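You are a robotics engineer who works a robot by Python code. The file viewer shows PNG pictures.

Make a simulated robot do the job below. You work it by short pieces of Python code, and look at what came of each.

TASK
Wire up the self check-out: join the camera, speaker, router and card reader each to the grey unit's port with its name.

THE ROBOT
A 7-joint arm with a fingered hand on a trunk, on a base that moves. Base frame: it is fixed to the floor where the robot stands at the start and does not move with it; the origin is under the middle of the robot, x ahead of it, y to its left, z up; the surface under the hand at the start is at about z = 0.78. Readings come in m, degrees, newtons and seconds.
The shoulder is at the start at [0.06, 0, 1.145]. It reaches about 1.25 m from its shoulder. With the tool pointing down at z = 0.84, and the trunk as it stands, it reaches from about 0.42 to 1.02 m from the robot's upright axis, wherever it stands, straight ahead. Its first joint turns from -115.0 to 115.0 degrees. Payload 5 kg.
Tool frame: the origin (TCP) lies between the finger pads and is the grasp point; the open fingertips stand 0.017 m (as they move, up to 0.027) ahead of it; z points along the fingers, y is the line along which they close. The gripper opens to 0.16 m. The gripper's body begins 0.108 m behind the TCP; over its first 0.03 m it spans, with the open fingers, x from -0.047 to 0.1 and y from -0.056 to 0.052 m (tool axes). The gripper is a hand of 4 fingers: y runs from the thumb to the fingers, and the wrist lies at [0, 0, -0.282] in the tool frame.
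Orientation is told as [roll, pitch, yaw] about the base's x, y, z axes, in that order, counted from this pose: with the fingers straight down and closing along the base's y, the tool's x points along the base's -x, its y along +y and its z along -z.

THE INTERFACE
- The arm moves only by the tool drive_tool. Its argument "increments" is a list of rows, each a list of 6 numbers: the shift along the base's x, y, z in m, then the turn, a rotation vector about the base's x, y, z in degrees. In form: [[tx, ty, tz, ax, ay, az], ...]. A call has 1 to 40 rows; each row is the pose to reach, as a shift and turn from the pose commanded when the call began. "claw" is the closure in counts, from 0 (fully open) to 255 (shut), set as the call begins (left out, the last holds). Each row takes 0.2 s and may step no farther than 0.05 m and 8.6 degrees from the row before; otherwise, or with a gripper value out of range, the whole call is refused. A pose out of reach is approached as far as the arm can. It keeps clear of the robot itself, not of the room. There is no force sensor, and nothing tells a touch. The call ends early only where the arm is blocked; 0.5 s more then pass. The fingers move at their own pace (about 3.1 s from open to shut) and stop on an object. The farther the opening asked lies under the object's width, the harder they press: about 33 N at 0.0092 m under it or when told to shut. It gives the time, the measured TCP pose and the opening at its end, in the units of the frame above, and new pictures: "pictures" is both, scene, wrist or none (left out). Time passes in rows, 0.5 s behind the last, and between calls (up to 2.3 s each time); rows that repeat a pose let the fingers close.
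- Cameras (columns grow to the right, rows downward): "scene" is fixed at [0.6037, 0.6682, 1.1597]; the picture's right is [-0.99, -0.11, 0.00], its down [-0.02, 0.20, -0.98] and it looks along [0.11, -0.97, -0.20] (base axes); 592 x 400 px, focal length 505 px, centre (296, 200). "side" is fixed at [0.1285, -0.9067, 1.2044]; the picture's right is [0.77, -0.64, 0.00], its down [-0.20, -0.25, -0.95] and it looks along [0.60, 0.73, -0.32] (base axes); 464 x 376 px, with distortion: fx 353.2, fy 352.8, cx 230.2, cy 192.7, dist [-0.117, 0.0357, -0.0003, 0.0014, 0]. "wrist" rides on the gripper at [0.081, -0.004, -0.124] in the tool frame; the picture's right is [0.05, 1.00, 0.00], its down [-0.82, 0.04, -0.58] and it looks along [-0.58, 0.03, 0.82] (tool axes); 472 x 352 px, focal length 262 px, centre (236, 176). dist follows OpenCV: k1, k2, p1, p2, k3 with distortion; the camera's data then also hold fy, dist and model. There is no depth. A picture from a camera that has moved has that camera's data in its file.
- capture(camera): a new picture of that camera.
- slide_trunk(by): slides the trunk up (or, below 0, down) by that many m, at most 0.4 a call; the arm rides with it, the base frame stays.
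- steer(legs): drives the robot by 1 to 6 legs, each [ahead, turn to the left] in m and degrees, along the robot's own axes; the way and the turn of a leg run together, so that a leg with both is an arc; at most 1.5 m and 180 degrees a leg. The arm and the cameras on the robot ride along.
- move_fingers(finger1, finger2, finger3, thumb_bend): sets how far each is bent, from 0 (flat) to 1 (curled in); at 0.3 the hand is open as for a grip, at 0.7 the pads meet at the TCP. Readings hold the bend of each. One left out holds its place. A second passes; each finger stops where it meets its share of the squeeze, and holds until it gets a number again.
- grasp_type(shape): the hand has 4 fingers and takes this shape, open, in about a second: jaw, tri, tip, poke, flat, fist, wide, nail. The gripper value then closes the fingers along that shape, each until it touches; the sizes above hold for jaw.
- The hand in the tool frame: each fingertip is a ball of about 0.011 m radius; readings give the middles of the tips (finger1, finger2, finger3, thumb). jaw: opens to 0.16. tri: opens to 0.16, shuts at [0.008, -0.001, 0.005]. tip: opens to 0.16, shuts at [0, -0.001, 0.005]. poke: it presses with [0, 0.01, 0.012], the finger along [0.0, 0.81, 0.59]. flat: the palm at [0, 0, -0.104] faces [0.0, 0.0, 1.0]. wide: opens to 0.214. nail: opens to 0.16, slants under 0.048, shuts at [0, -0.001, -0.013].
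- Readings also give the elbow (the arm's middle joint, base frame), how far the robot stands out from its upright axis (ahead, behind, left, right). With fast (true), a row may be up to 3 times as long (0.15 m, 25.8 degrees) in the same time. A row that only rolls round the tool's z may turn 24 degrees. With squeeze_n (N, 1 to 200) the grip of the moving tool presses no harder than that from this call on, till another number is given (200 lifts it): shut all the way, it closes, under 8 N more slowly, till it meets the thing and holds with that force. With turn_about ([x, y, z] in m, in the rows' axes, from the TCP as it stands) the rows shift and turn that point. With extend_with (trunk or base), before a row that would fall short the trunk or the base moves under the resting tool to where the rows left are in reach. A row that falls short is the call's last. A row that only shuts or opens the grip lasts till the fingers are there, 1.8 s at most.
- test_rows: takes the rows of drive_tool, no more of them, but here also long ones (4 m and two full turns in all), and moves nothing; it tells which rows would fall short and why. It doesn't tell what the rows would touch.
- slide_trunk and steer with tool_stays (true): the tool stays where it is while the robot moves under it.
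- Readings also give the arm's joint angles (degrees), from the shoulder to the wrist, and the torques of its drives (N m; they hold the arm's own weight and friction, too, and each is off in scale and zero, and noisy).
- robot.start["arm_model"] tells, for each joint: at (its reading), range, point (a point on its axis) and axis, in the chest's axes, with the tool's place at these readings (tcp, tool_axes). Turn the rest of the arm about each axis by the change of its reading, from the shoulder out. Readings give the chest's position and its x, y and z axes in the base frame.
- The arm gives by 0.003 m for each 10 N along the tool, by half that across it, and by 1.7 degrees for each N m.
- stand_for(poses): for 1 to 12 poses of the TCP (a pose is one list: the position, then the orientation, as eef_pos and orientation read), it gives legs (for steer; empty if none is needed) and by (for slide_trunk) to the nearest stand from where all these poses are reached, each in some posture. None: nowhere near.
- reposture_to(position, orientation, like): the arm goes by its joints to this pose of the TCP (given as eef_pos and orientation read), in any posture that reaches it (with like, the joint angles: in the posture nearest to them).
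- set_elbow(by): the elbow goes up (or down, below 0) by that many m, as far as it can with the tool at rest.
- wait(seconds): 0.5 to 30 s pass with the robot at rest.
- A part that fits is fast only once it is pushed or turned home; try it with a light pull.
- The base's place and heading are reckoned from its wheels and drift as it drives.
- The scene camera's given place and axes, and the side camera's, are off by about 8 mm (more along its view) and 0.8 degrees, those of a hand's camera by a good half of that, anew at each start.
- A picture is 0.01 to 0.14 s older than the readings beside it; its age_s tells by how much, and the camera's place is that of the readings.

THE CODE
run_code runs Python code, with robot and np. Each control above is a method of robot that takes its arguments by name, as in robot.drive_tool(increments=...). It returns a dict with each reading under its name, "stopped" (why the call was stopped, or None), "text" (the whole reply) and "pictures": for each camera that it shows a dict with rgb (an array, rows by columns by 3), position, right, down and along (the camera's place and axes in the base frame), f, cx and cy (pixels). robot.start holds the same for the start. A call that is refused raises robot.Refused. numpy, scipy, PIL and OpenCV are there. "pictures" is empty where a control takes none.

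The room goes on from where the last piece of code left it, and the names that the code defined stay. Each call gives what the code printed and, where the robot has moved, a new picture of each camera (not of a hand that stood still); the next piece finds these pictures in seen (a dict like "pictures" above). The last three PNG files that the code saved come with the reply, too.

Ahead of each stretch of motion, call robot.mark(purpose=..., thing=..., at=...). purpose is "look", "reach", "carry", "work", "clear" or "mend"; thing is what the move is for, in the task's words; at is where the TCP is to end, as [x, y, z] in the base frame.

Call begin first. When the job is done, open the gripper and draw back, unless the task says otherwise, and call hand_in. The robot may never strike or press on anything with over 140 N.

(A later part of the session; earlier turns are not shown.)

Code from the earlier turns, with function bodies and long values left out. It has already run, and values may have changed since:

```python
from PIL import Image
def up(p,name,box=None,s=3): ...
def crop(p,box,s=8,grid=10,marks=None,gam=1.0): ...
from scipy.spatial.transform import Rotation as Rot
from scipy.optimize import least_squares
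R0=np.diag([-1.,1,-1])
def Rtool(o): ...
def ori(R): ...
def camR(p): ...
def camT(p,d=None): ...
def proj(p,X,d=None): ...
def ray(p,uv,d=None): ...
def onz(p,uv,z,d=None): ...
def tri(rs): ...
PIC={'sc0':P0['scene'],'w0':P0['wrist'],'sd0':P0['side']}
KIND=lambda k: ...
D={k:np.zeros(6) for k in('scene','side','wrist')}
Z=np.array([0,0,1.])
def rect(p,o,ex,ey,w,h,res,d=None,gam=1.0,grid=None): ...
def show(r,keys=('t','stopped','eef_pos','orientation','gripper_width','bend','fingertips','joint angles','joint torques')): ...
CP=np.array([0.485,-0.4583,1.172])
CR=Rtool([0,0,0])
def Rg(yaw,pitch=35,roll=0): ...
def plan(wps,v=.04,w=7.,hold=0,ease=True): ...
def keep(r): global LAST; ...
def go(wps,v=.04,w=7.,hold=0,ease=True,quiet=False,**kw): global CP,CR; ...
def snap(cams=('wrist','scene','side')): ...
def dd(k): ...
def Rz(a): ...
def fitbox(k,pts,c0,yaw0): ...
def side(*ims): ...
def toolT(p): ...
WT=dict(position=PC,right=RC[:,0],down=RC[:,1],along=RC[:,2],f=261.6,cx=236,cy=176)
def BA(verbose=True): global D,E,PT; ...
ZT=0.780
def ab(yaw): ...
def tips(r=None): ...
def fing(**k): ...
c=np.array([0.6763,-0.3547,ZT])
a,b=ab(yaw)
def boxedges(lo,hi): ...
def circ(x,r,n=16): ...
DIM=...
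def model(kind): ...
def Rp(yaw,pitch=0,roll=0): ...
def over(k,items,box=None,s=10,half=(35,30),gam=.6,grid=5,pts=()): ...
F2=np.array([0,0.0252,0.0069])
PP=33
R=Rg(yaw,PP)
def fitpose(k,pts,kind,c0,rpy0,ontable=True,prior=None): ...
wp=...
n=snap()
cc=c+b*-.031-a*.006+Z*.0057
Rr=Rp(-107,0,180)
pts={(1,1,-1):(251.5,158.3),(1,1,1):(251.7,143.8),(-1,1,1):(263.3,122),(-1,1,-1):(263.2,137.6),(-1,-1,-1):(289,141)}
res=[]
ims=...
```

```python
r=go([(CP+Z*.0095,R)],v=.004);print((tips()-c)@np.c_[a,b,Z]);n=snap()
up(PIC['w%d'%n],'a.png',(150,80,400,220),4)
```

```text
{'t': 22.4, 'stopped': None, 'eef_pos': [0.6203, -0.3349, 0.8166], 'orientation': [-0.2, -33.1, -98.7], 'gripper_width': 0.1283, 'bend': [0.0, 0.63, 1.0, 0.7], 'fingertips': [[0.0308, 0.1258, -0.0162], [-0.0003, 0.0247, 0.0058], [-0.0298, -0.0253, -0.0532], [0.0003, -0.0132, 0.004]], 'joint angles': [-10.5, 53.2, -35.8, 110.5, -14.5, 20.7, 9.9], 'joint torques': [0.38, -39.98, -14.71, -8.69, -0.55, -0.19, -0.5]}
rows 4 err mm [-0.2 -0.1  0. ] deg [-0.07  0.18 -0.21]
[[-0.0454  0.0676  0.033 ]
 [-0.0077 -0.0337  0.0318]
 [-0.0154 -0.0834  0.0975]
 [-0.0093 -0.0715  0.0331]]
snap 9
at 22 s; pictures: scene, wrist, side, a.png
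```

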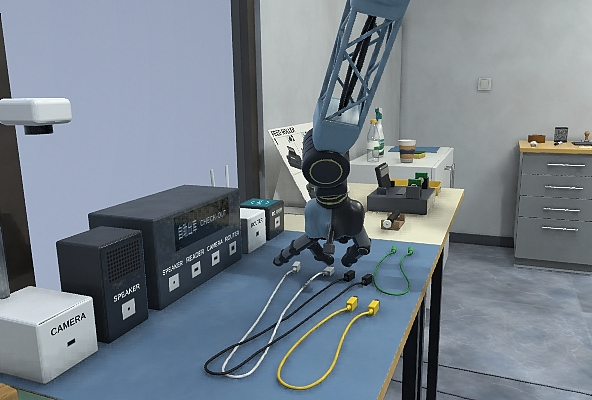

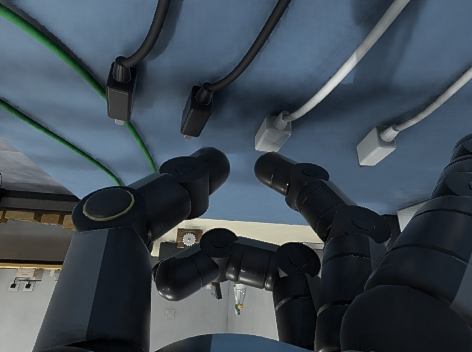

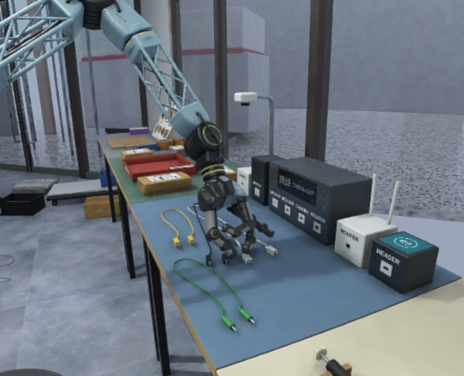

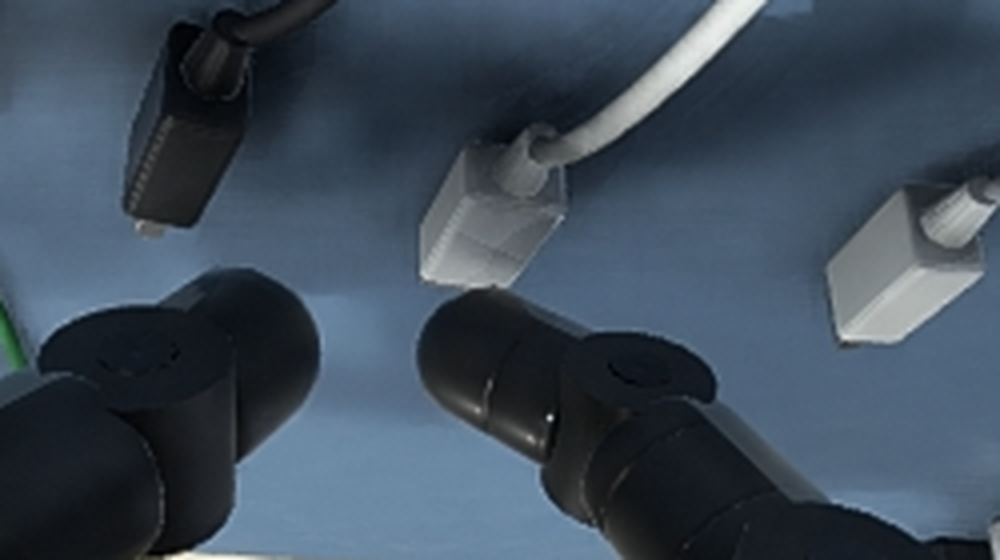

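```python
pc,pR=fitpose('w9',{(1,1,-1):(254.3,150.3),(1,-1,-1):(276.5,152.7),(1,1,1):(255,137.5),(-1,1,1):(266.7,115),(-1,1,-1):(266.5,129.5),(-1,-1,-1):(292,132.8)},'usb',cc,[-107,0,180])
pyaw=np.degrees(np.arctan2(pR[1,0],pR[0,0]));a,b=ab(pyaw);R=Rg(pyaw,PP);c=np.r_[pc[:2],ZT]
PIN=np.array([0,-0.0001,0.0055])   # middle between the two pad surfaces
robot.mark(purpose='reach',thing='white cable plug for the camera',at=list(c-a*.003+Z*.015-R@PIN))
go([(c-a*.0035+Z*.031-R@PIN,R)],v=.012,quiet=True)
fing(thumb_bend=0.635,finger2=0.635)
r=go([(c-a*.0035+Z*.0150-R@PIN,R)],v=.005,hold=1,squeeze_n=15);print(r['shape'],(tips()-c)@np.c_[a,b,Z]);n=snap()
up(PIC['w%d'%n],'a.png',(150,110,330,220),6)
```

```text
[   0.646    -0.3467    0.7858 -108.0432   -0.6432  179.3818] [ 1.   0.8  0.4  1.1 -0.7 -1.9 -0.8 -1.6  0.6  0.9 -0.4  0.9 -0.3 -0.6]
24.6 0.1416 [0.0, 0.63, 1.0, 0.63] [[0.0308, 0.1258, -0.0162], [-0.0003, 0.0247, 0.0058], [-0.0298, -0.0253, -0.0532], [-0.0003, -0.0272, 0.0041]] [0.6496, -0.3423, 0.8166] [-0.2, -33.2, -108.0]
{'t': 26.0, 'stopped': None, 'eef_pos': [0.6489, -0.3412, 0.8003], 'orientation': [-0.2, -33.2, -107.9], 'gripper_width': 0.1417, 'bend': [0.0, 0.63, 1.0, 0.63], 'fingertips': [[0.0308, 0.1258, -0.0162], [-0.0003, 0.0247, 0.0058], [-0.0298, -0.0253, -0.0532], [-0.0003, -0.0272, 0.0041]], 'joint angles': [-8.0, 57.3, -34.0, 101.6, -9.7, 30.0, 13.7], 'joint torques': [1.71, -41.88, -14.89, -9.93, -0.55, -0.34, -0.35]}
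rows 6 err mm [ 0.8 -0.7  0.7] deg [-0.14  0.22  0.03]
fingers [[-0.0408  0.1268  0.0166]
 [-0.0027  0.0257  0.0155]
 [-0.0103 -0.0241  0.0812]
 [-0.0036 -0.0262  0.0171]]
snap 10
at 26 s; pictures: scene, wrist, side, a.png
```

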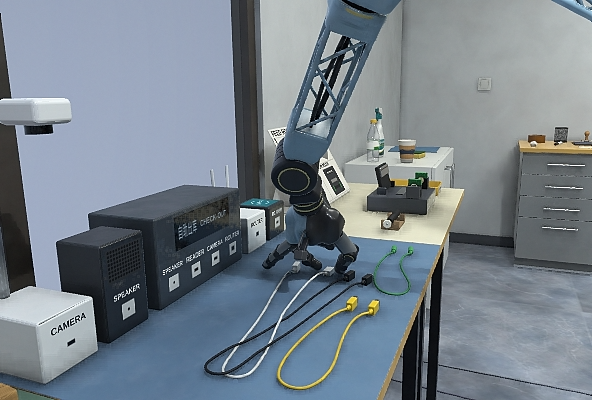

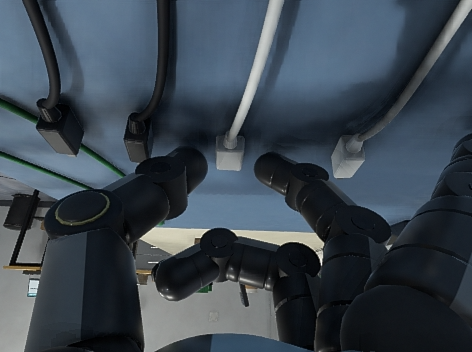

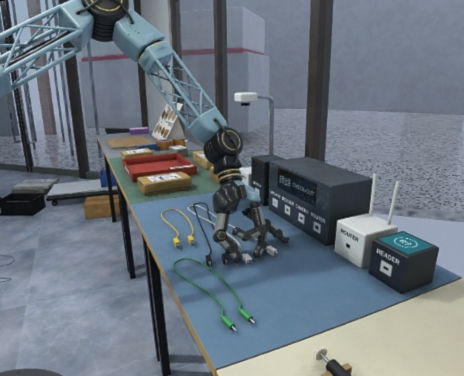

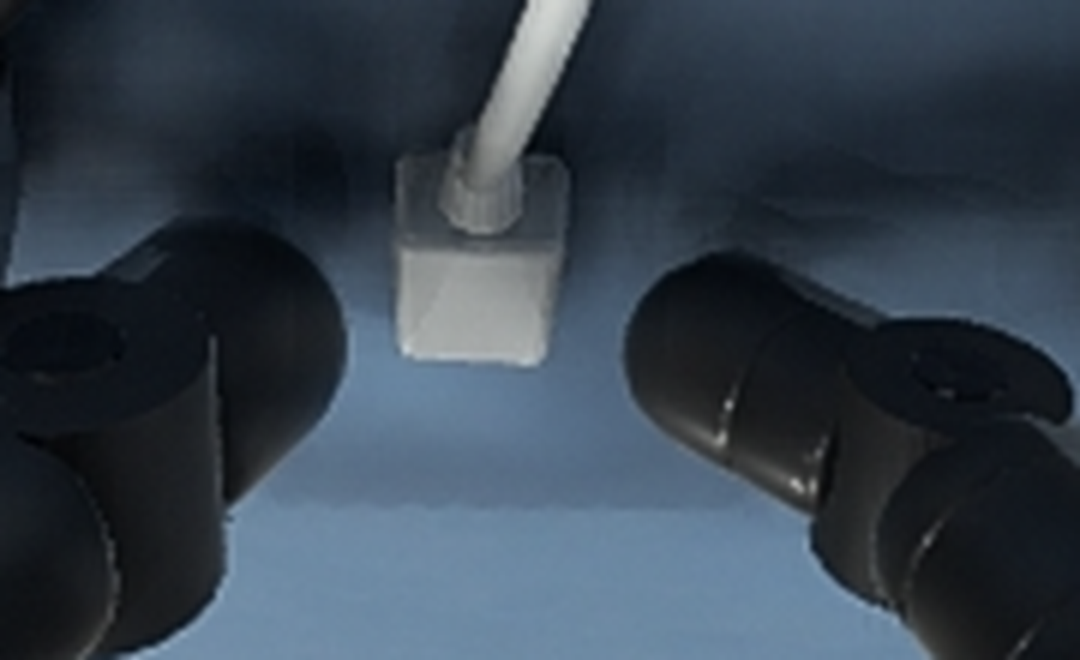

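```python
r=go([(CP-Z*.003,R)],v=.002,hold=1);print((tips()-c)@np.c_[a,b,Z])
```

```text
{'t': 27.1, 'stopped': None, 'eef_pos': [0.6487, -0.3404, 0.7994], 'orientation': [-0.5, -33.1, -107.7], 'gripper_width': 0.1422, 'bend': [0.0, 0.63, 1.0, 0.63], 'fingertips': [[0.0308, 0.1258, -0.0162], [-0.0002, 0.0249, 0.0073], [-0.0298, -0.0253, -0.0532], [-0.0003, -0.0272, 0.0041]], 'joint angles': [-7.9, 57.5, -34.0, 101.3, -9.8, 30.2, 13.6], 'joint torques': [0.76, -39.62, -12.07, -8.17, 0.11, -0.83, -0.36]}
rows 3 err mm [0.6 0.1 2.8] deg [0.03 0.43 0.07]
[[-0.0416  0.1263  0.0152]
 [-0.0027  0.0255  0.0132]
 [-0.0109 -0.0243  0.0804]
 [-0.0043 -0.0266  0.0163]]
at 27 s; pictures: scene, wrist, side
```

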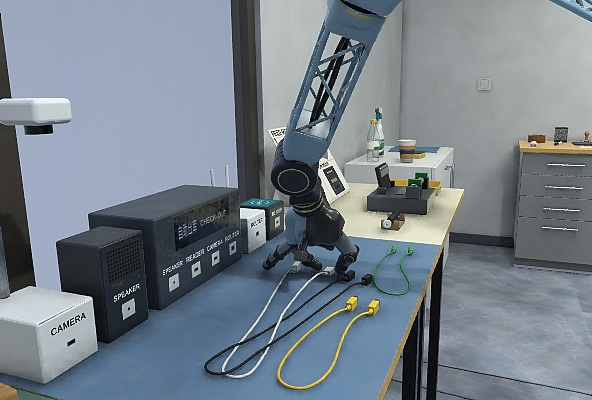

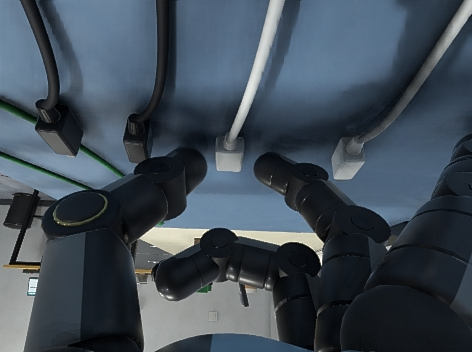

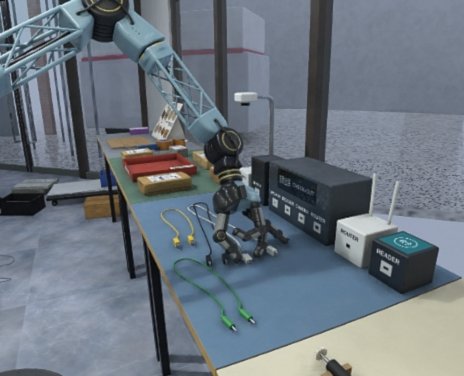

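```python
go([(CP+Z*.0022,R)],v=.003,quiet=True)
fing(thumb_bend=0.71,finger2=0.71);n=snap();print((tips()-c)@np.c_[a,b,Z])
up(PIC['w%d'%n],'a.png',(170,120,300,200),8)
```

```text
29.1 0.1374 [0.0, 0.69, 1.0, 0.68] [[0.0308, 0.1258, -0.0162], [-0.0004, 0.0129, 0.0071], [-0.0298, -0.0253, -0.0532], [0.0002, -0.021, 0.0072]] [0.6469, -0.3397, 0.8021] [-0.7, -33.2, -107.8]
snap 11
[[-0.0412  0.1245  0.0175]
 [-0.0026  0.0115  0.0162]
 [-0.0112 -0.026   0.0832]
 [-0.0032 -0.0224  0.0162]]
at 29 s; pictures: scene, wrist, side, a.png
```

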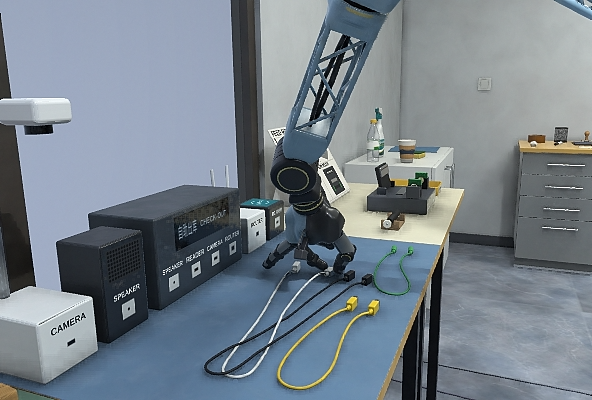

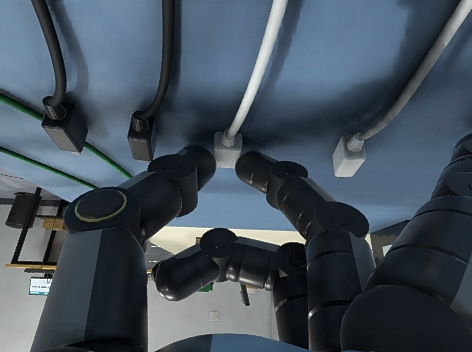

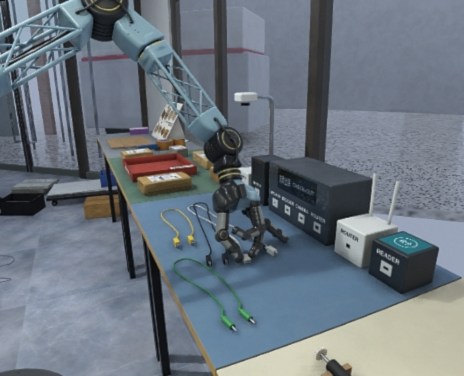

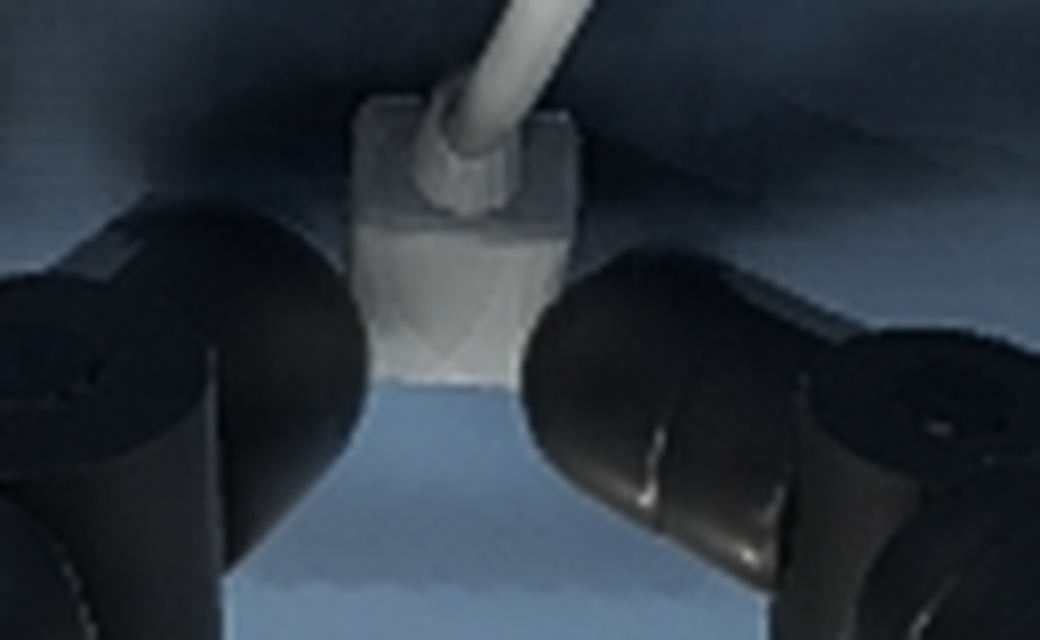

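```python
robot.mark(purpose='carry',thing='white cable plug to the camera',at=[0.955,0.064,0.83])
r=go([(CP+Z*.02,R)],v=.006);n=snap()
up(PIC['w%d'%n],'a.png',(170,120,300,200),8)
```

```text
{'t': 30.5, 'stopped': None, 'eef_pos': [0.6483, -0.341, 0.8199], 'orientation': [-0.2, -33.1, -108.0], 'gripper_width': 0.1334, 'bend': [0.0, 0.7, 1.0, 0.7], 'fingertips': [[0.0308, 0.1258, -0.0162], [-0.0002, 0.0092, 0.0058], [-0.0298, -0.0253, -0.0532], [-0.0001, -0.017, 0.0074]], 'joint angles': [-8.3, 55.4, -34.5, 102.1, -10.1, 31.1, 13.1], 'joint torques': [0.59, -42.39, -15.4, -10.45, -0.62, -0.19, -0.52]}
rows 5 err mm [ 0.2 -0.5  1.1] deg [-0.04  0.19 -0.07]
snap 12
at 31 s; pictures: scene, wrist, side, a.png
```

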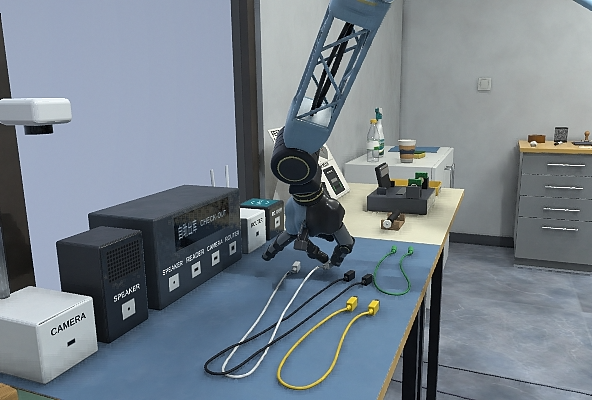

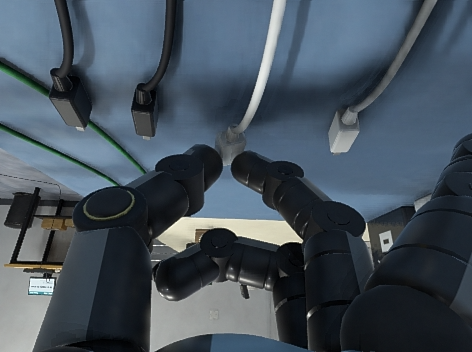

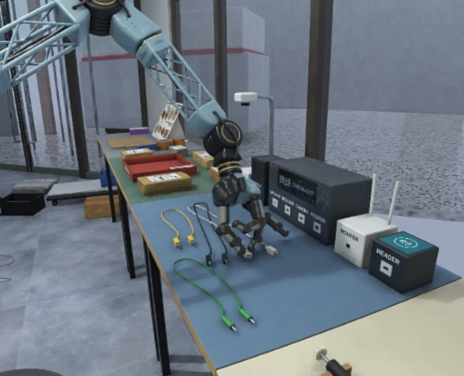

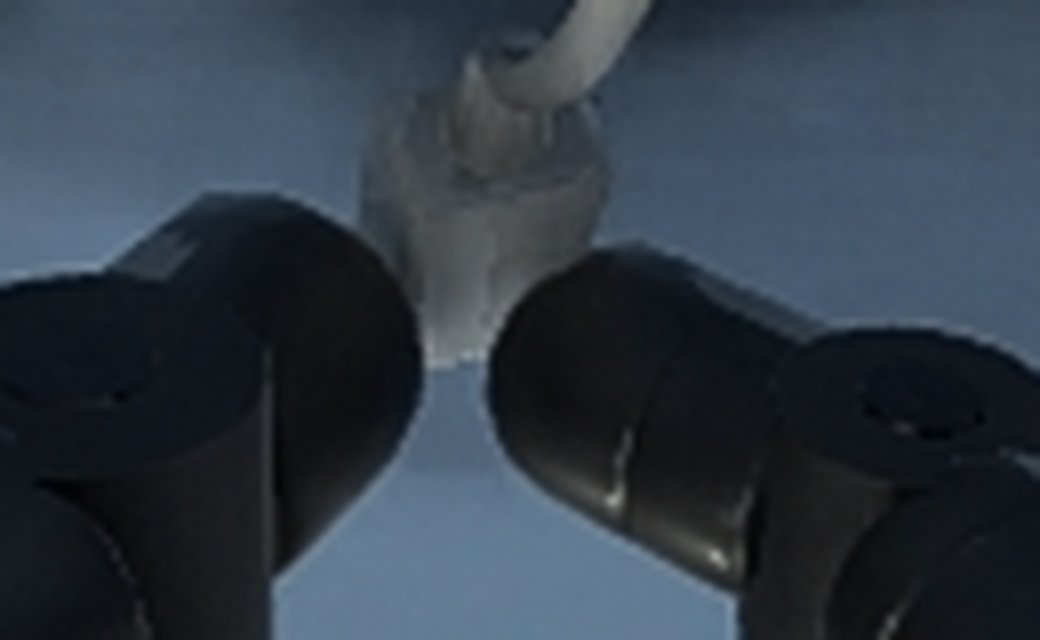

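```python
r=robot.wait(seconds=0.5);keep(r);show(r);n=snap()
side(crop(PIC['w%d'%n],(190,100,275,185),9,5,gam=.6),crop(PIC['sc%d'%n],(295,235,355,290),12,5,gam=.7)).save('a.png')
```

```text
{'t': 31.2, 'stopped': None, 'eef_pos': [0.6485, -0.3411, 0.8196], 'orientation': [-0.2, -33.1, -108.0], 'gripper_width': 0.1333, 'bend': [0.0, 0.7, 1.0, 0.7], 'fingertips': [[0.0308, 0.1258, -0.0162], [-0.0002, 0.0092, 0.0058], [-0.0298, -0.0253, -0.0532], [-0.0001, -0.017, 0.0074]], 'joint angles': [-8.3, 55.5, -34.5, 102.1, -10.1, 31.1, 13.1], 'joint torques': [-0.26, -42.72, -15.85, -9.56, -0.65, -0.24, -0.43]}
snap 13
at 31 s; pictures: scene, wrist, side, a.png
```

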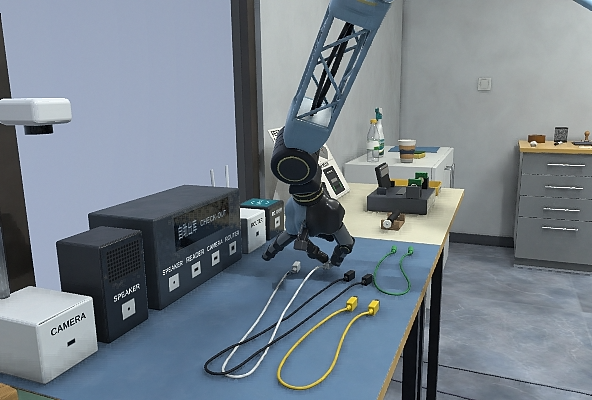

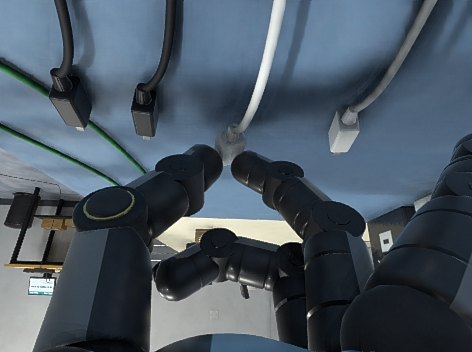

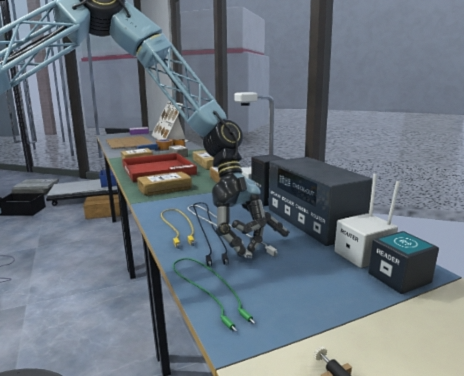

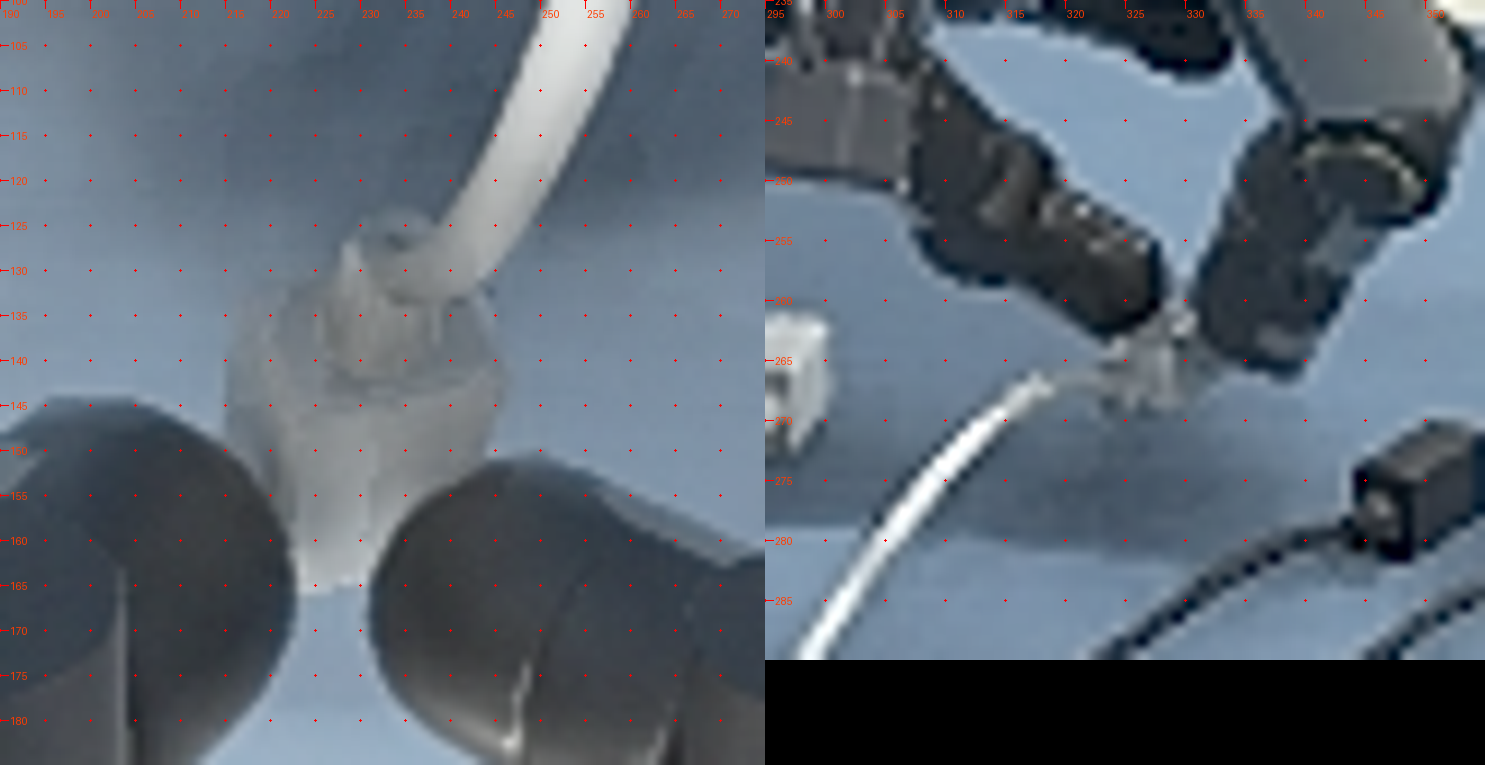

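```python
def enh(p,box,s=14,lo=None,hi=None,grid=5):
    a=p['rgb'].astype(float);sub=a[box[1]:box[3],box[0]:box[2]]
    lo=np.percentile(sub,8) if lo is None else lo;hi=np.percentile(sub,95) if hi is None else hi
    return crop(np.clip((a-lo)/(hi-lo)*255,0,255).astype(np.uint8),box,s,grid)
print(PIC['w13']['rgb'][[135,150,135,160],[222,235,210,200]])
side(enh(PIC['w13'],(205,115,260,172),16,40,125),enh(PIC['sd13'],(232,235,262,265),20)).save('a.png')
```

```text
[[ 65  74  82]
 [ 85  90  91]
 [ 83 104 126]
 [ 22  27  33]]
at 31 s; pictures: a.png
```

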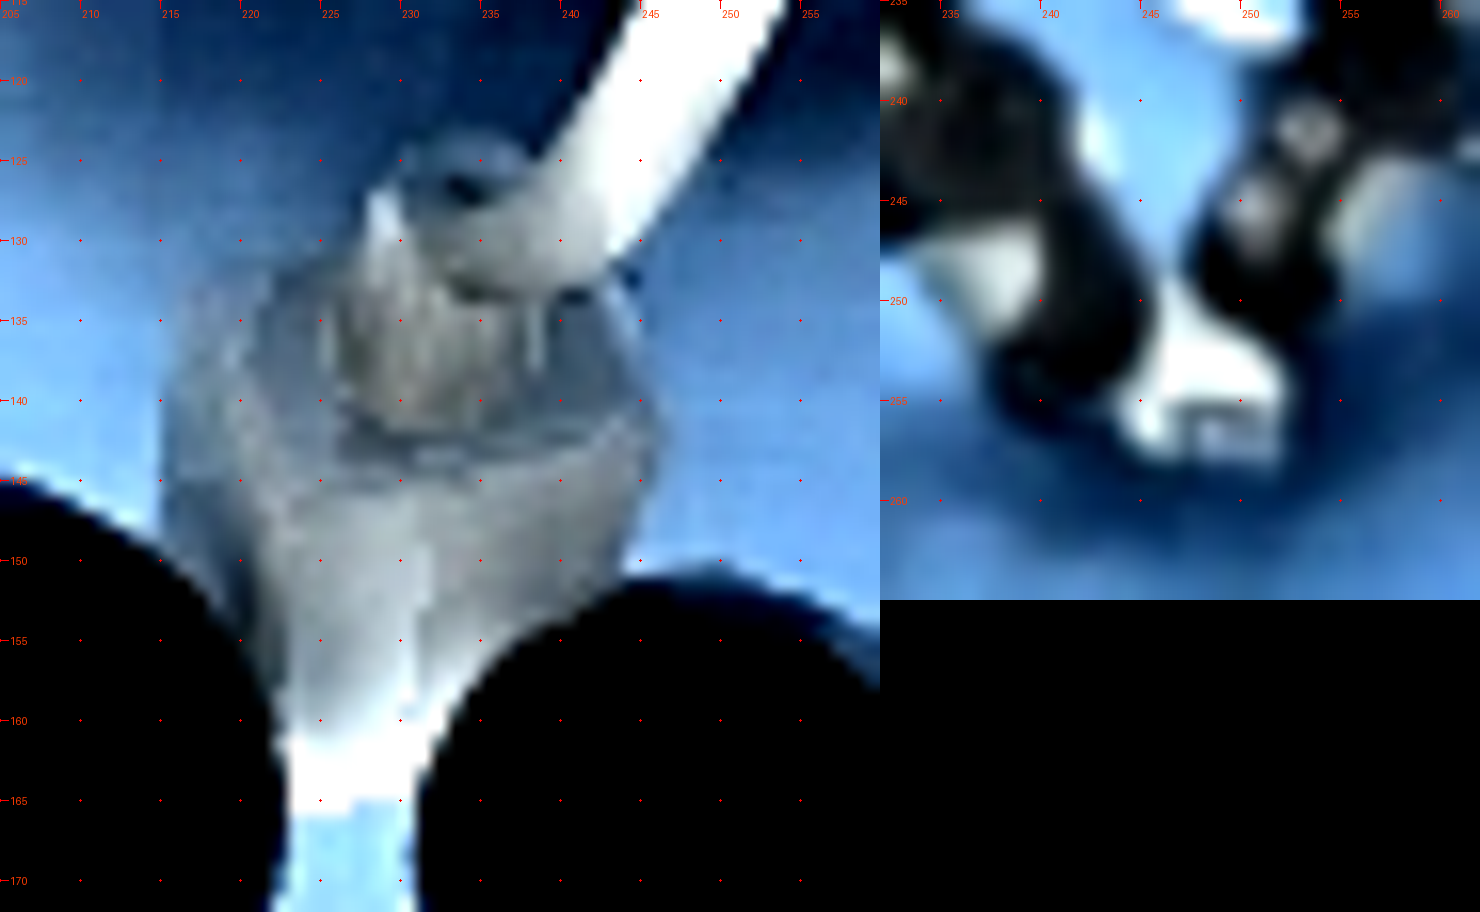

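```python
def fitN(obs,kind,c0,rpy0,prior=None,ign=False):
    """obs: {picture:{corner or ('p',x,y,z): pixel}}; a pixel part that is None is left out"""
    L,W,H=DIM[kind][:3];hs=np.array([L,W,H])/2
    def f(x):
        c,R=x[:3],Rp(*x[3:]);r=[]
        for k,pts in obs.items():
            for s,uv in pts.items():
                q=np.array(s[1:]) if s[0]=='p' else np.array(s)*hs
                u=proj(PIC[k],c+R@q,dd(k));r+=[(u[i]-uv[i])/.5 for i in(0,1) if uv[i] is not None]
        if prior:r+=list(prior(c,R))
        return np.array(r)
    s=least_squares(f,np.r_[c0,rpy0],x_scale=[.001]*3+[1]*3)
    sd=np.sqrt(np.diag(np.linalg.pinv(s.jac.T@s.jac)));print(s.x,'sd',np.round(sd*([1e3]*3+[1]*3),1),np.round(s.fun,1));return s.x[:3],Rp(*s.x[3:])
Lh=DIM['usb'][0]/2
hc,hR=fitN({'w13':{(-1,1,1):(217,131),(-1,1,-1):(222,147),(-1,-1,-1):(247,141),('p',-Lh-.009,0,0):(234,127.5),('p',-Lh,0,0):(232,136.3),('p',Lh,.001,-.0057):(None,165.6)},'sd13':{('p',Lh+.007,0,0):(250,257)}},'usb',c+Z*.022,[-108,0,170])
print('tips in plug frame',(tips()[[1,3]]-hc)@hR, 'height',hc[2]-ZT)
side(over('w13',[('usb',hc,hR)],s=10,pts=tips()[[1,3]],half=(28,30)),over('sc13',[('usb',hc,hR)],s=18,half=(14,15),pts=tips()[[1,3]]),over('sd13',[('usb',hc,hR)],s=18,half=(14,15),pts=tips()[[1,3]])).save('a.png')
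```

```text
[   0.6448   -0.3469    0.7987 -112.0375   -3.194   160.7637] sd [0.6 1.1 0.6 1.4 1.  1.3] [-1.   0.  -0.1 -0.1  1.6  0.8 -0.6 -0.6  0.2 -0.2  0.3 -0.4  1.2]
tips in plug frame [[-0.0032 -0.0046 -0.0189]
 [-0.0007  0.0195 -0.009 ]] height 0.018680322352732426
at 31 s; pictures: a.png
```

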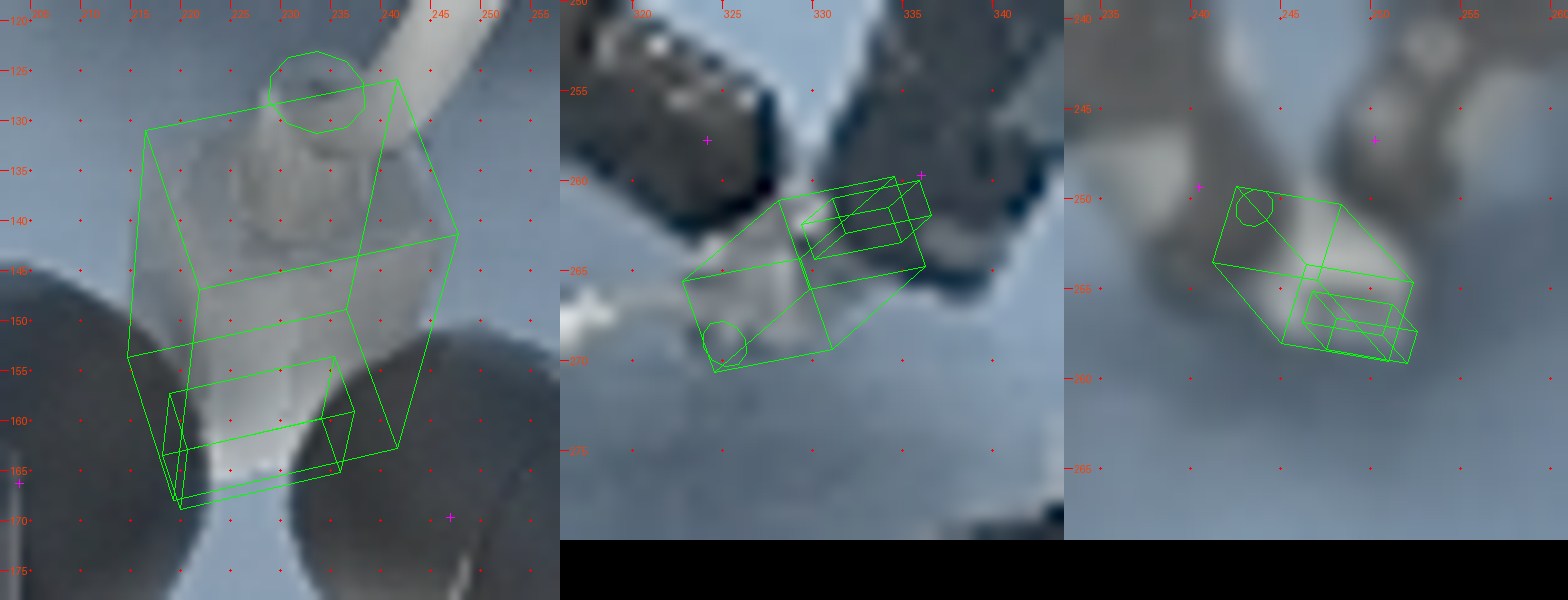

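```python
robot.mark(purpose='mend',thing='white cable plug: set down to grip it firmly',at=list(CP+a*.02+b*.006-Z*.013))
r=go([(CP+a*.012+b*.004-Z*.003,R),(CP+a*.02+b*.006-Z*.013,R)],v=.005,hold=1,quiet=True)
fing(thumb_bend=0.65,finger2=0.65)
r=go([(CP+Z*.03,R)],v=.012,quiet=True)
r=robot.grasp_type(shape='nail');keep(r);show(r)
r=go([(CP,R)],hold=5,claw=205);n=snap()
up(PIC['w%d'%n],'a.png',(100,60,400,260),4)
```

```text
34.3 0.1392 [0.0, 0.65, 1.0, 0.65] [[0.0308, 0.1258, -0.0162], [0.0008, 0.0197, 0.0056], [-0.0298, -0.0253, -0.0532], [0.0005, -0.0244, 0.0051]] [0.6477, -0.3629, 0.8056] [-0.2, -33.1, -108.0]
{'t': 36.6, 'stopped': None, 'eef_pos': [0.6476, -0.3632, 0.8366], 'orientation': [-0.2, -33.1, -107.9], 'gripper_width': 0.1599, 'bend': [0.01, 0.3, 0.04, 0.32], 'fingertips': [[0.0297, 0.1251, -0.0149], [0.0003, 0.0897, 0.0073], [-0.0301, 0.1209, -0.0118], [0.0008, -0.0873, 0.0059]], 'joint angles': [-6.5, 54.2, -34.7, 101.4, -10.6, 31.8, 11.2], 'joint torques': [0.21, -43.45, -16.01, -9.92, -0.58, -0.25, -0.32]}
{'t': 40.4, 'stopped': None, 'eef_pos': [0.6476, -0.3632, 0.8366], 'orientation': [-0.2, -33.1, -108.0], 'gripper_width': 0.0315, 'bend': [0.01, 0.67, 0.01, 0.52], 'fingertips': [[0.0297, 0.1251, -0.0149], [-0.0007, 0.0261, -0.011], [-0.0298, 0.1242, -0.0133], [-0.0001, -0.0284, -0.0137]], 'joint angles': [-6.5, 54.2, -34.7, 101.4, -10.6, 31.8, 11.3], 'joint torques': [0.55, -42.74, -15.98, -9.75, -0.59, -0.3, -0.34]}
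rows 6 err mm [-0.  -1.8  0.8] deg [-0.04  0.19 -0.07]
snap 14
at 40 s; pictures: scene, wrist, side, a.png
```

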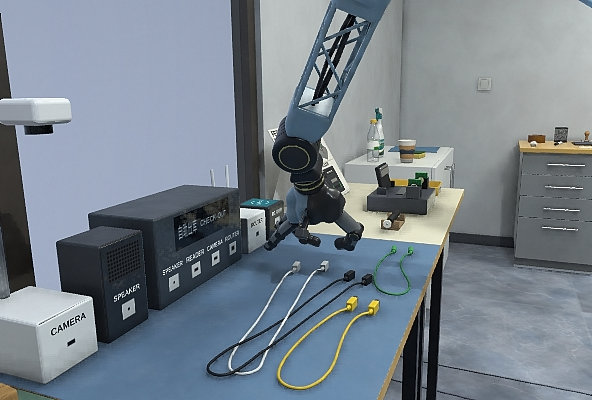

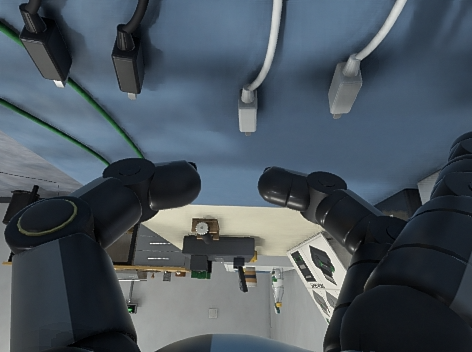

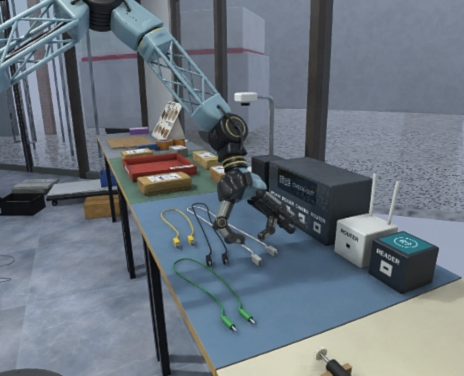

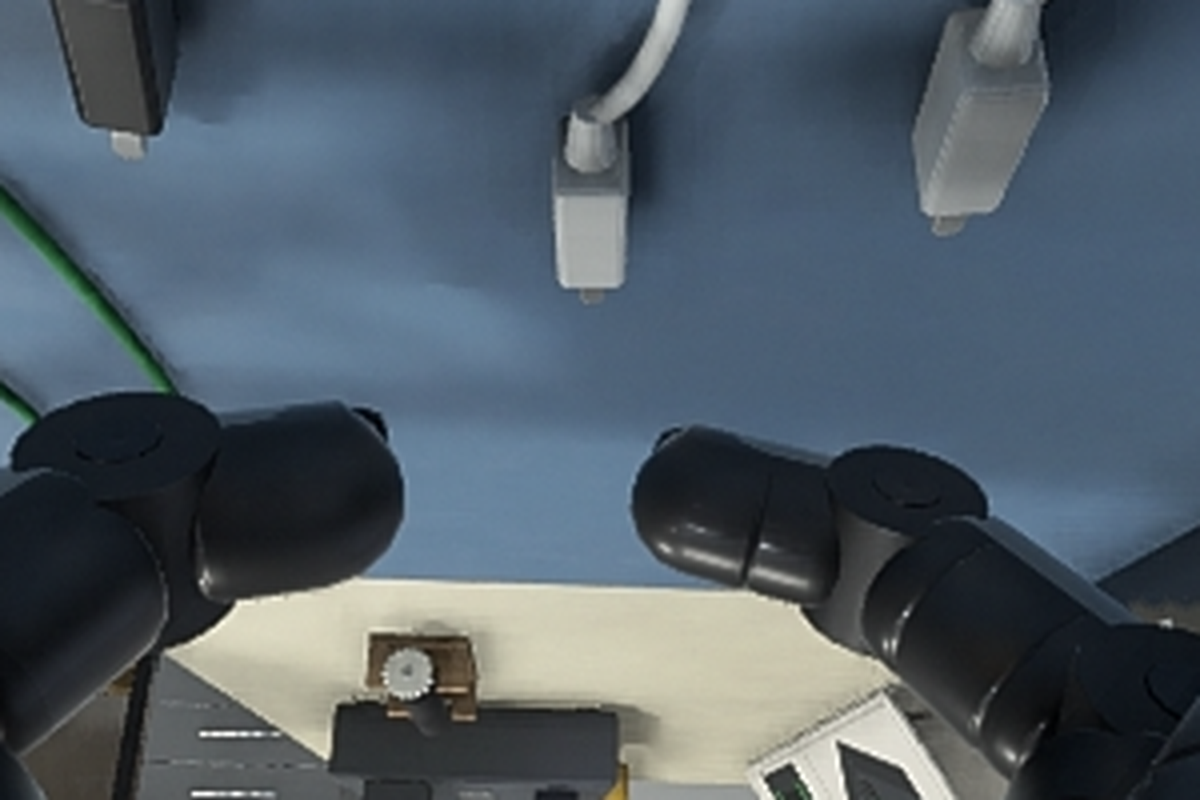

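```python
def toolpt(uv,x):
    c_,v=ray(WT,uv,D['wrist']);return c_+v*(x-c_[0])/v[0]
for nme,uv,x in(('thDIP',(129.5,170),.0145),('thIP',(41,218),.017),('fDIP',(326.5,182),.012),('thnail',(196,164),.004),('fnail',(264.5,169),.004),('thtip',(180,185),0),('ftip',(275.5,186),0),('f3DIP',(219,241),-.018),('f3PIP',(298,258),-.017)):print(nme,toolpt(uv,x))
pc,pR=fitpose('w14',{(1,1,1):(239.3,132.2),(1,1,-1):(256,132.7),(-1,1,1):(238.5,108),(-1,1,-1):(257.3,108.5)},'usb',np.array([.652,-.352,.788]),[-106,0,90])
side(over('w14',[('usb',pc,pR)],s=10,half=(25,32)),crop(PIC['w14'],(160,150,300,214),7,5,gam=.5)).save('a.png')
ex=np.array([0,-1.,0]);ey=np.array([-1.,0,0])
Image.fromarray(rect(PIC['sc14'],np.array([.7,-.2,.783]),ex,ey,.8,.55,.0008,D['scene'],grid=.1)).save('b.png')
```

```text
thDIP [ 0.0145 -0.0491 -0.0228]
thIP [ 0.017  -0.0681 -0.0595]
fDIP [ 0.012   0.048  -0.0224]
thnail [ 0.004  -0.0205  0.0018]
fnail [ 0.004   0.0197 -0.0004]
thtip [ 0.     -0.0274 -0.014 ]
ftip [ 0.      0.0254 -0.0113]
f3DIP [-0.018  -0.0047 -0.0366]
f3PIP [-0.017   0.0343 -0.0465]
[   0.658    -0.3691    0.7883 -103.5434   -0.6064   91.6763] [ 0.6 -0.3 -0.6 -0.2  0.2  0.1 -0.2  0.2  0.1 -0.6]
at 40 s; pictures: a.png, b.png
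```

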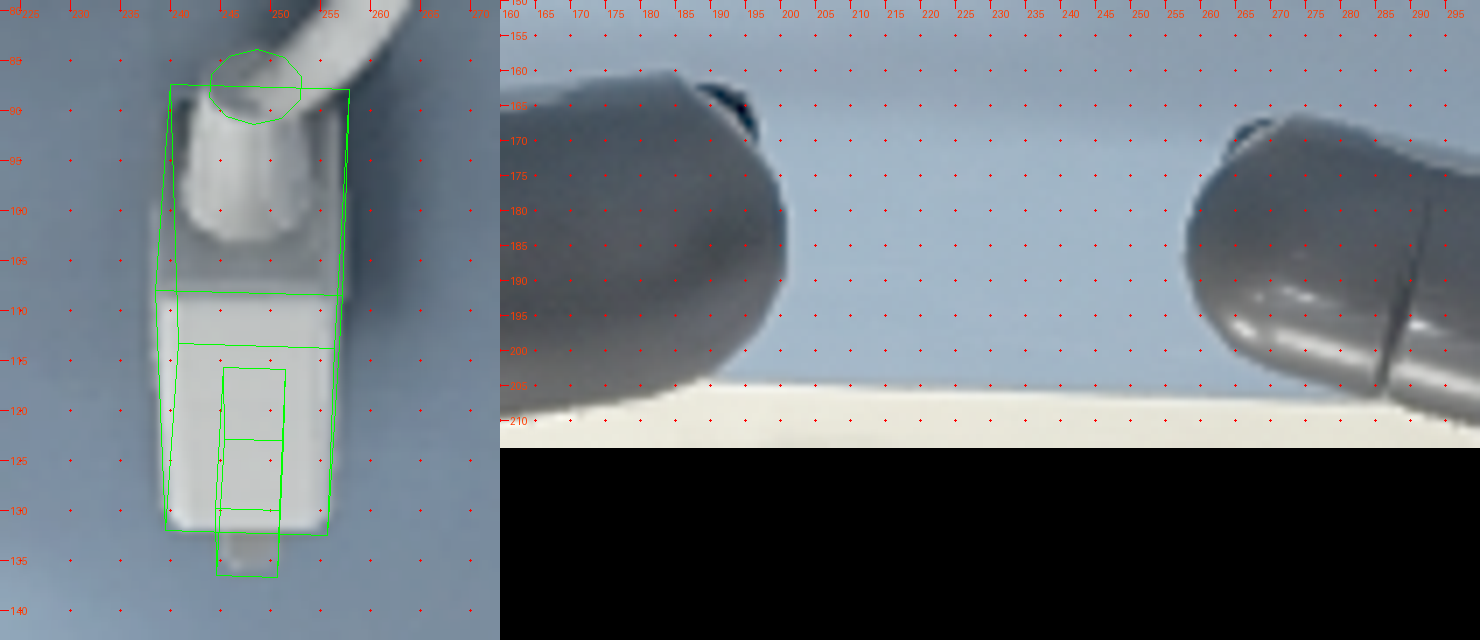

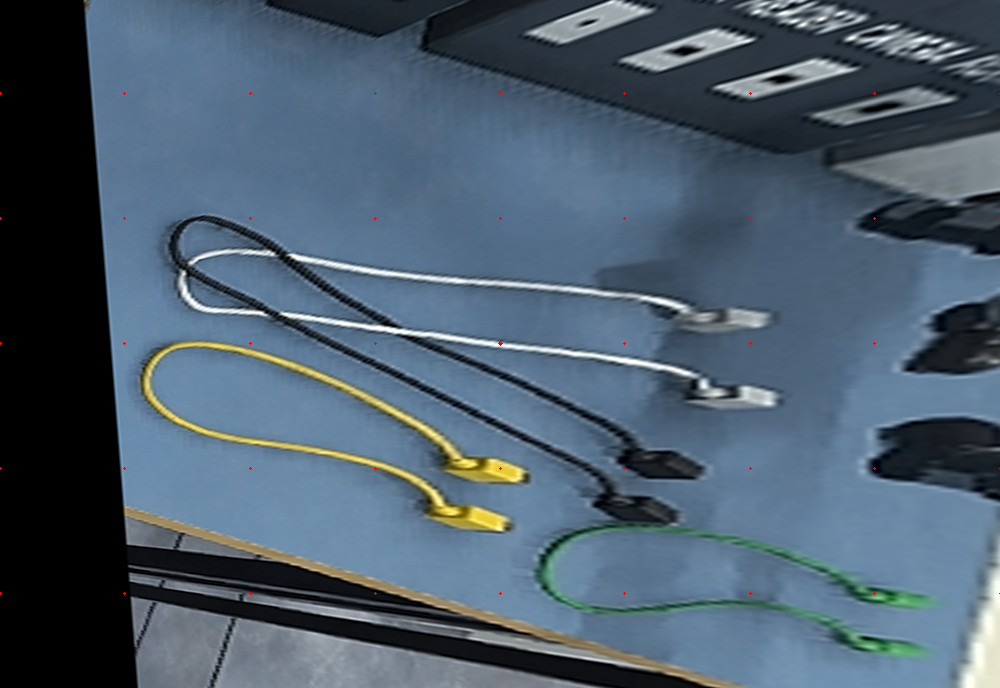

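```python
def Rn(yaw,pitch=28,roll=5,psi=8): return Rz(yaw+psi)@Rot.from_euler('x',roll,degrees=True).as_matrix()@Rot.from_euler('y',-pitch,degrees=True).as_matrix()@R0
FN=np.array([.003,.0173,-.001]);BALL=np.array([0,-.0002,-.0123])
def topple(c,yaw,R,W=.0114,H=.016,claw=213,pre=(),back=True,da=0.):
    a,b=ab(yaw);c=np.r_[c[:2],ZT]+a*da;s=H-.0033
    pts=[(W/2+.003,.027),(W/2+.0025,s)]
    for th,dz in((20,0),(41,-.0004),(60,-.0007),(75,-.0008),(90,-.0006)):
        t=np.radians(th);pts.append((-W/2+W*np.cos(t)-s*np.sin(t),W*np.sin(t)+s*np.cos(t)+dz))
    v=[.03]*len(pre)+[.025,.008]+[.0035]*5
    if back:pts+=[(pts[-1][0]+.002,W+.004),(-W/2+.005,W+.005)];v+=[.004,.008]
    wp=list(pre)+[(c+b*x+Z*h-R@FN,R) for x,h in pts]
    return go(wp,v=v,claw=claw)
yaw=-103.5;R=Rn(yaw);a,b=ab(yaw);c=np.r_[pc[:2],ZT]
robot.mark(purpose='work',thing='white cable plug: tip it onto its broad side',at=list(c+Z*.016-R@FN))
r=topple(c,yaw,R);n=snap();print((tips()-c)@np.c_[a,b,Z])
up(PIC['w%d'%n],'a.png',(100,90,400,230),4)
```

```text
{'t': 44.2, 'stopped': None, 'eef_pos': [0.6404, -0.3711, 0.7948], 'orientation': [5.3, -28.1, -98.3], 'gripper_width': 0.0271, 'bend': [0.01, 0.68, 0.03, 0.54], 'fingertips': [[0.0297, 0.1251, -0.0149], [0.0001, 0.0238, -0.0106], [-0.0304, 0.1206, -0.0122], [0.0002, -0.0256, -0.0142]], 'joint angles': [-1.4, 52.7, -30.6, 109.1, -13.7, 12.8, 3.9], 'joint torques': [0.21, -40.71, -14.05, -8.87, -0.1, -0.64, -0.42]}
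rows 17 err mm [ 0.5 -0.8 -0.6] deg [-0.17  0.34 -0.32]
snap 15
[[-0.0435  0.1025  0.0241]
 [-0.002   0.0054  0.026 ]
 [ 0.0111  0.1032  0.0497]
 [ 0.0028 -0.0439  0.0251]]
at 44 s; pictures: scene, wrist, side, a.png
```

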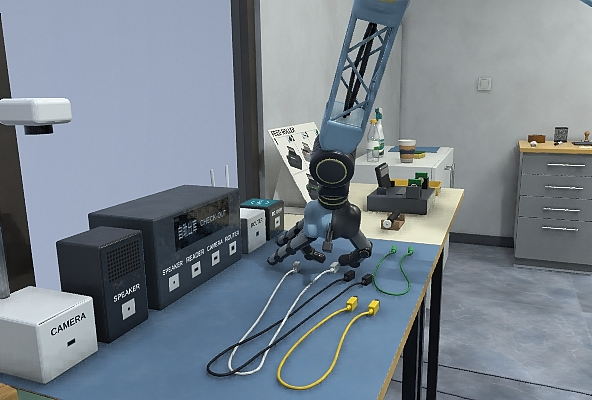

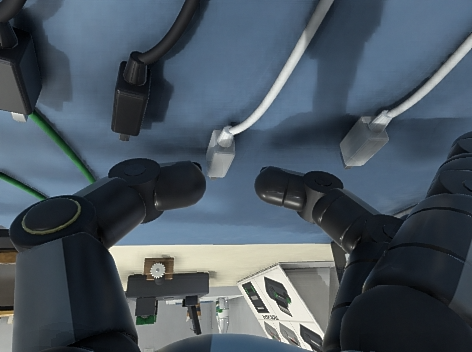

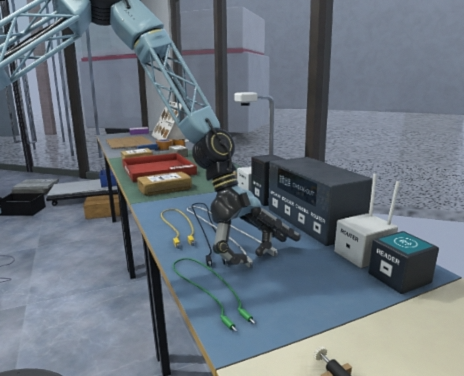

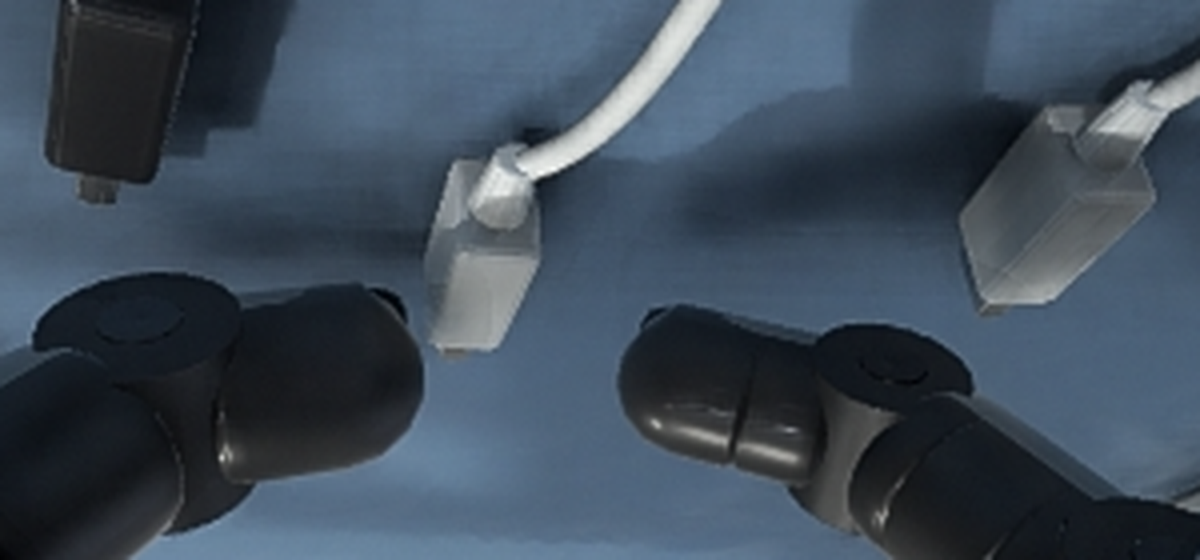

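```python
pc,pR=fitpose('w15',{(1,1,1):(207.3,176.8),(1,1,-1):(224,177.8),(-1,1,1):(214.8,152.2),(-1,1,-1):(235.2,153.5),(-1,-1,1):(213.5,129.3),(1,-1,1):(206,155)},'usb',np.array([.635,-.363,.788]),[-106,0,90])
over('w15',[('usb',pc,pR)],s=8,half=(25,32)).save('a.png')
yaw=np.degrees(np.arctan2(pR[1,0],pR[0,0]));a,b=ab(yaw);c=np.r_[pc[:2],ZT];R=Rn(yaw)
TH=np.array([0,-.033,.0045])
def thumbpath(c,yaw,R,xs,W=.0114,da=0):
    a,b=ab(yaw);return [(c+a*da+b*(W/2-x*1e-3)+Z*h*1e-3-R@TH,R) for x,h in xs]
wp=thumbpath(c,yaw,R,[(25,19),(23,19.3),(16,24.5),(10,27)])
print(CP,[w[0] for w in wp],np.round((CP+CR@TH-c)@np.c_[a,b,Z],4))
```

```text
[   0.6359   -0.3621    0.7877 -107.3577   -0.6887   89.5213] [-1.8  1.   2.3  0.9 -1.2  1.3  1.5  2.  -0.5 -3.2 -0.1 -0.9 -1.6 -0.7]
[ 0.6399 -0.3703  0.7954] [array([ 0.6499, -0.3595,  0.8058]), array([ 0.6518, -0.3601,  0.8061]), array([ 0.6585, -0.3622,  0.8113]), array([ 0.6642, -0.364 ,  0.8138])] [ 0.0155 -0.0251  0.0086]
at 44 s; pictures: a.png
```

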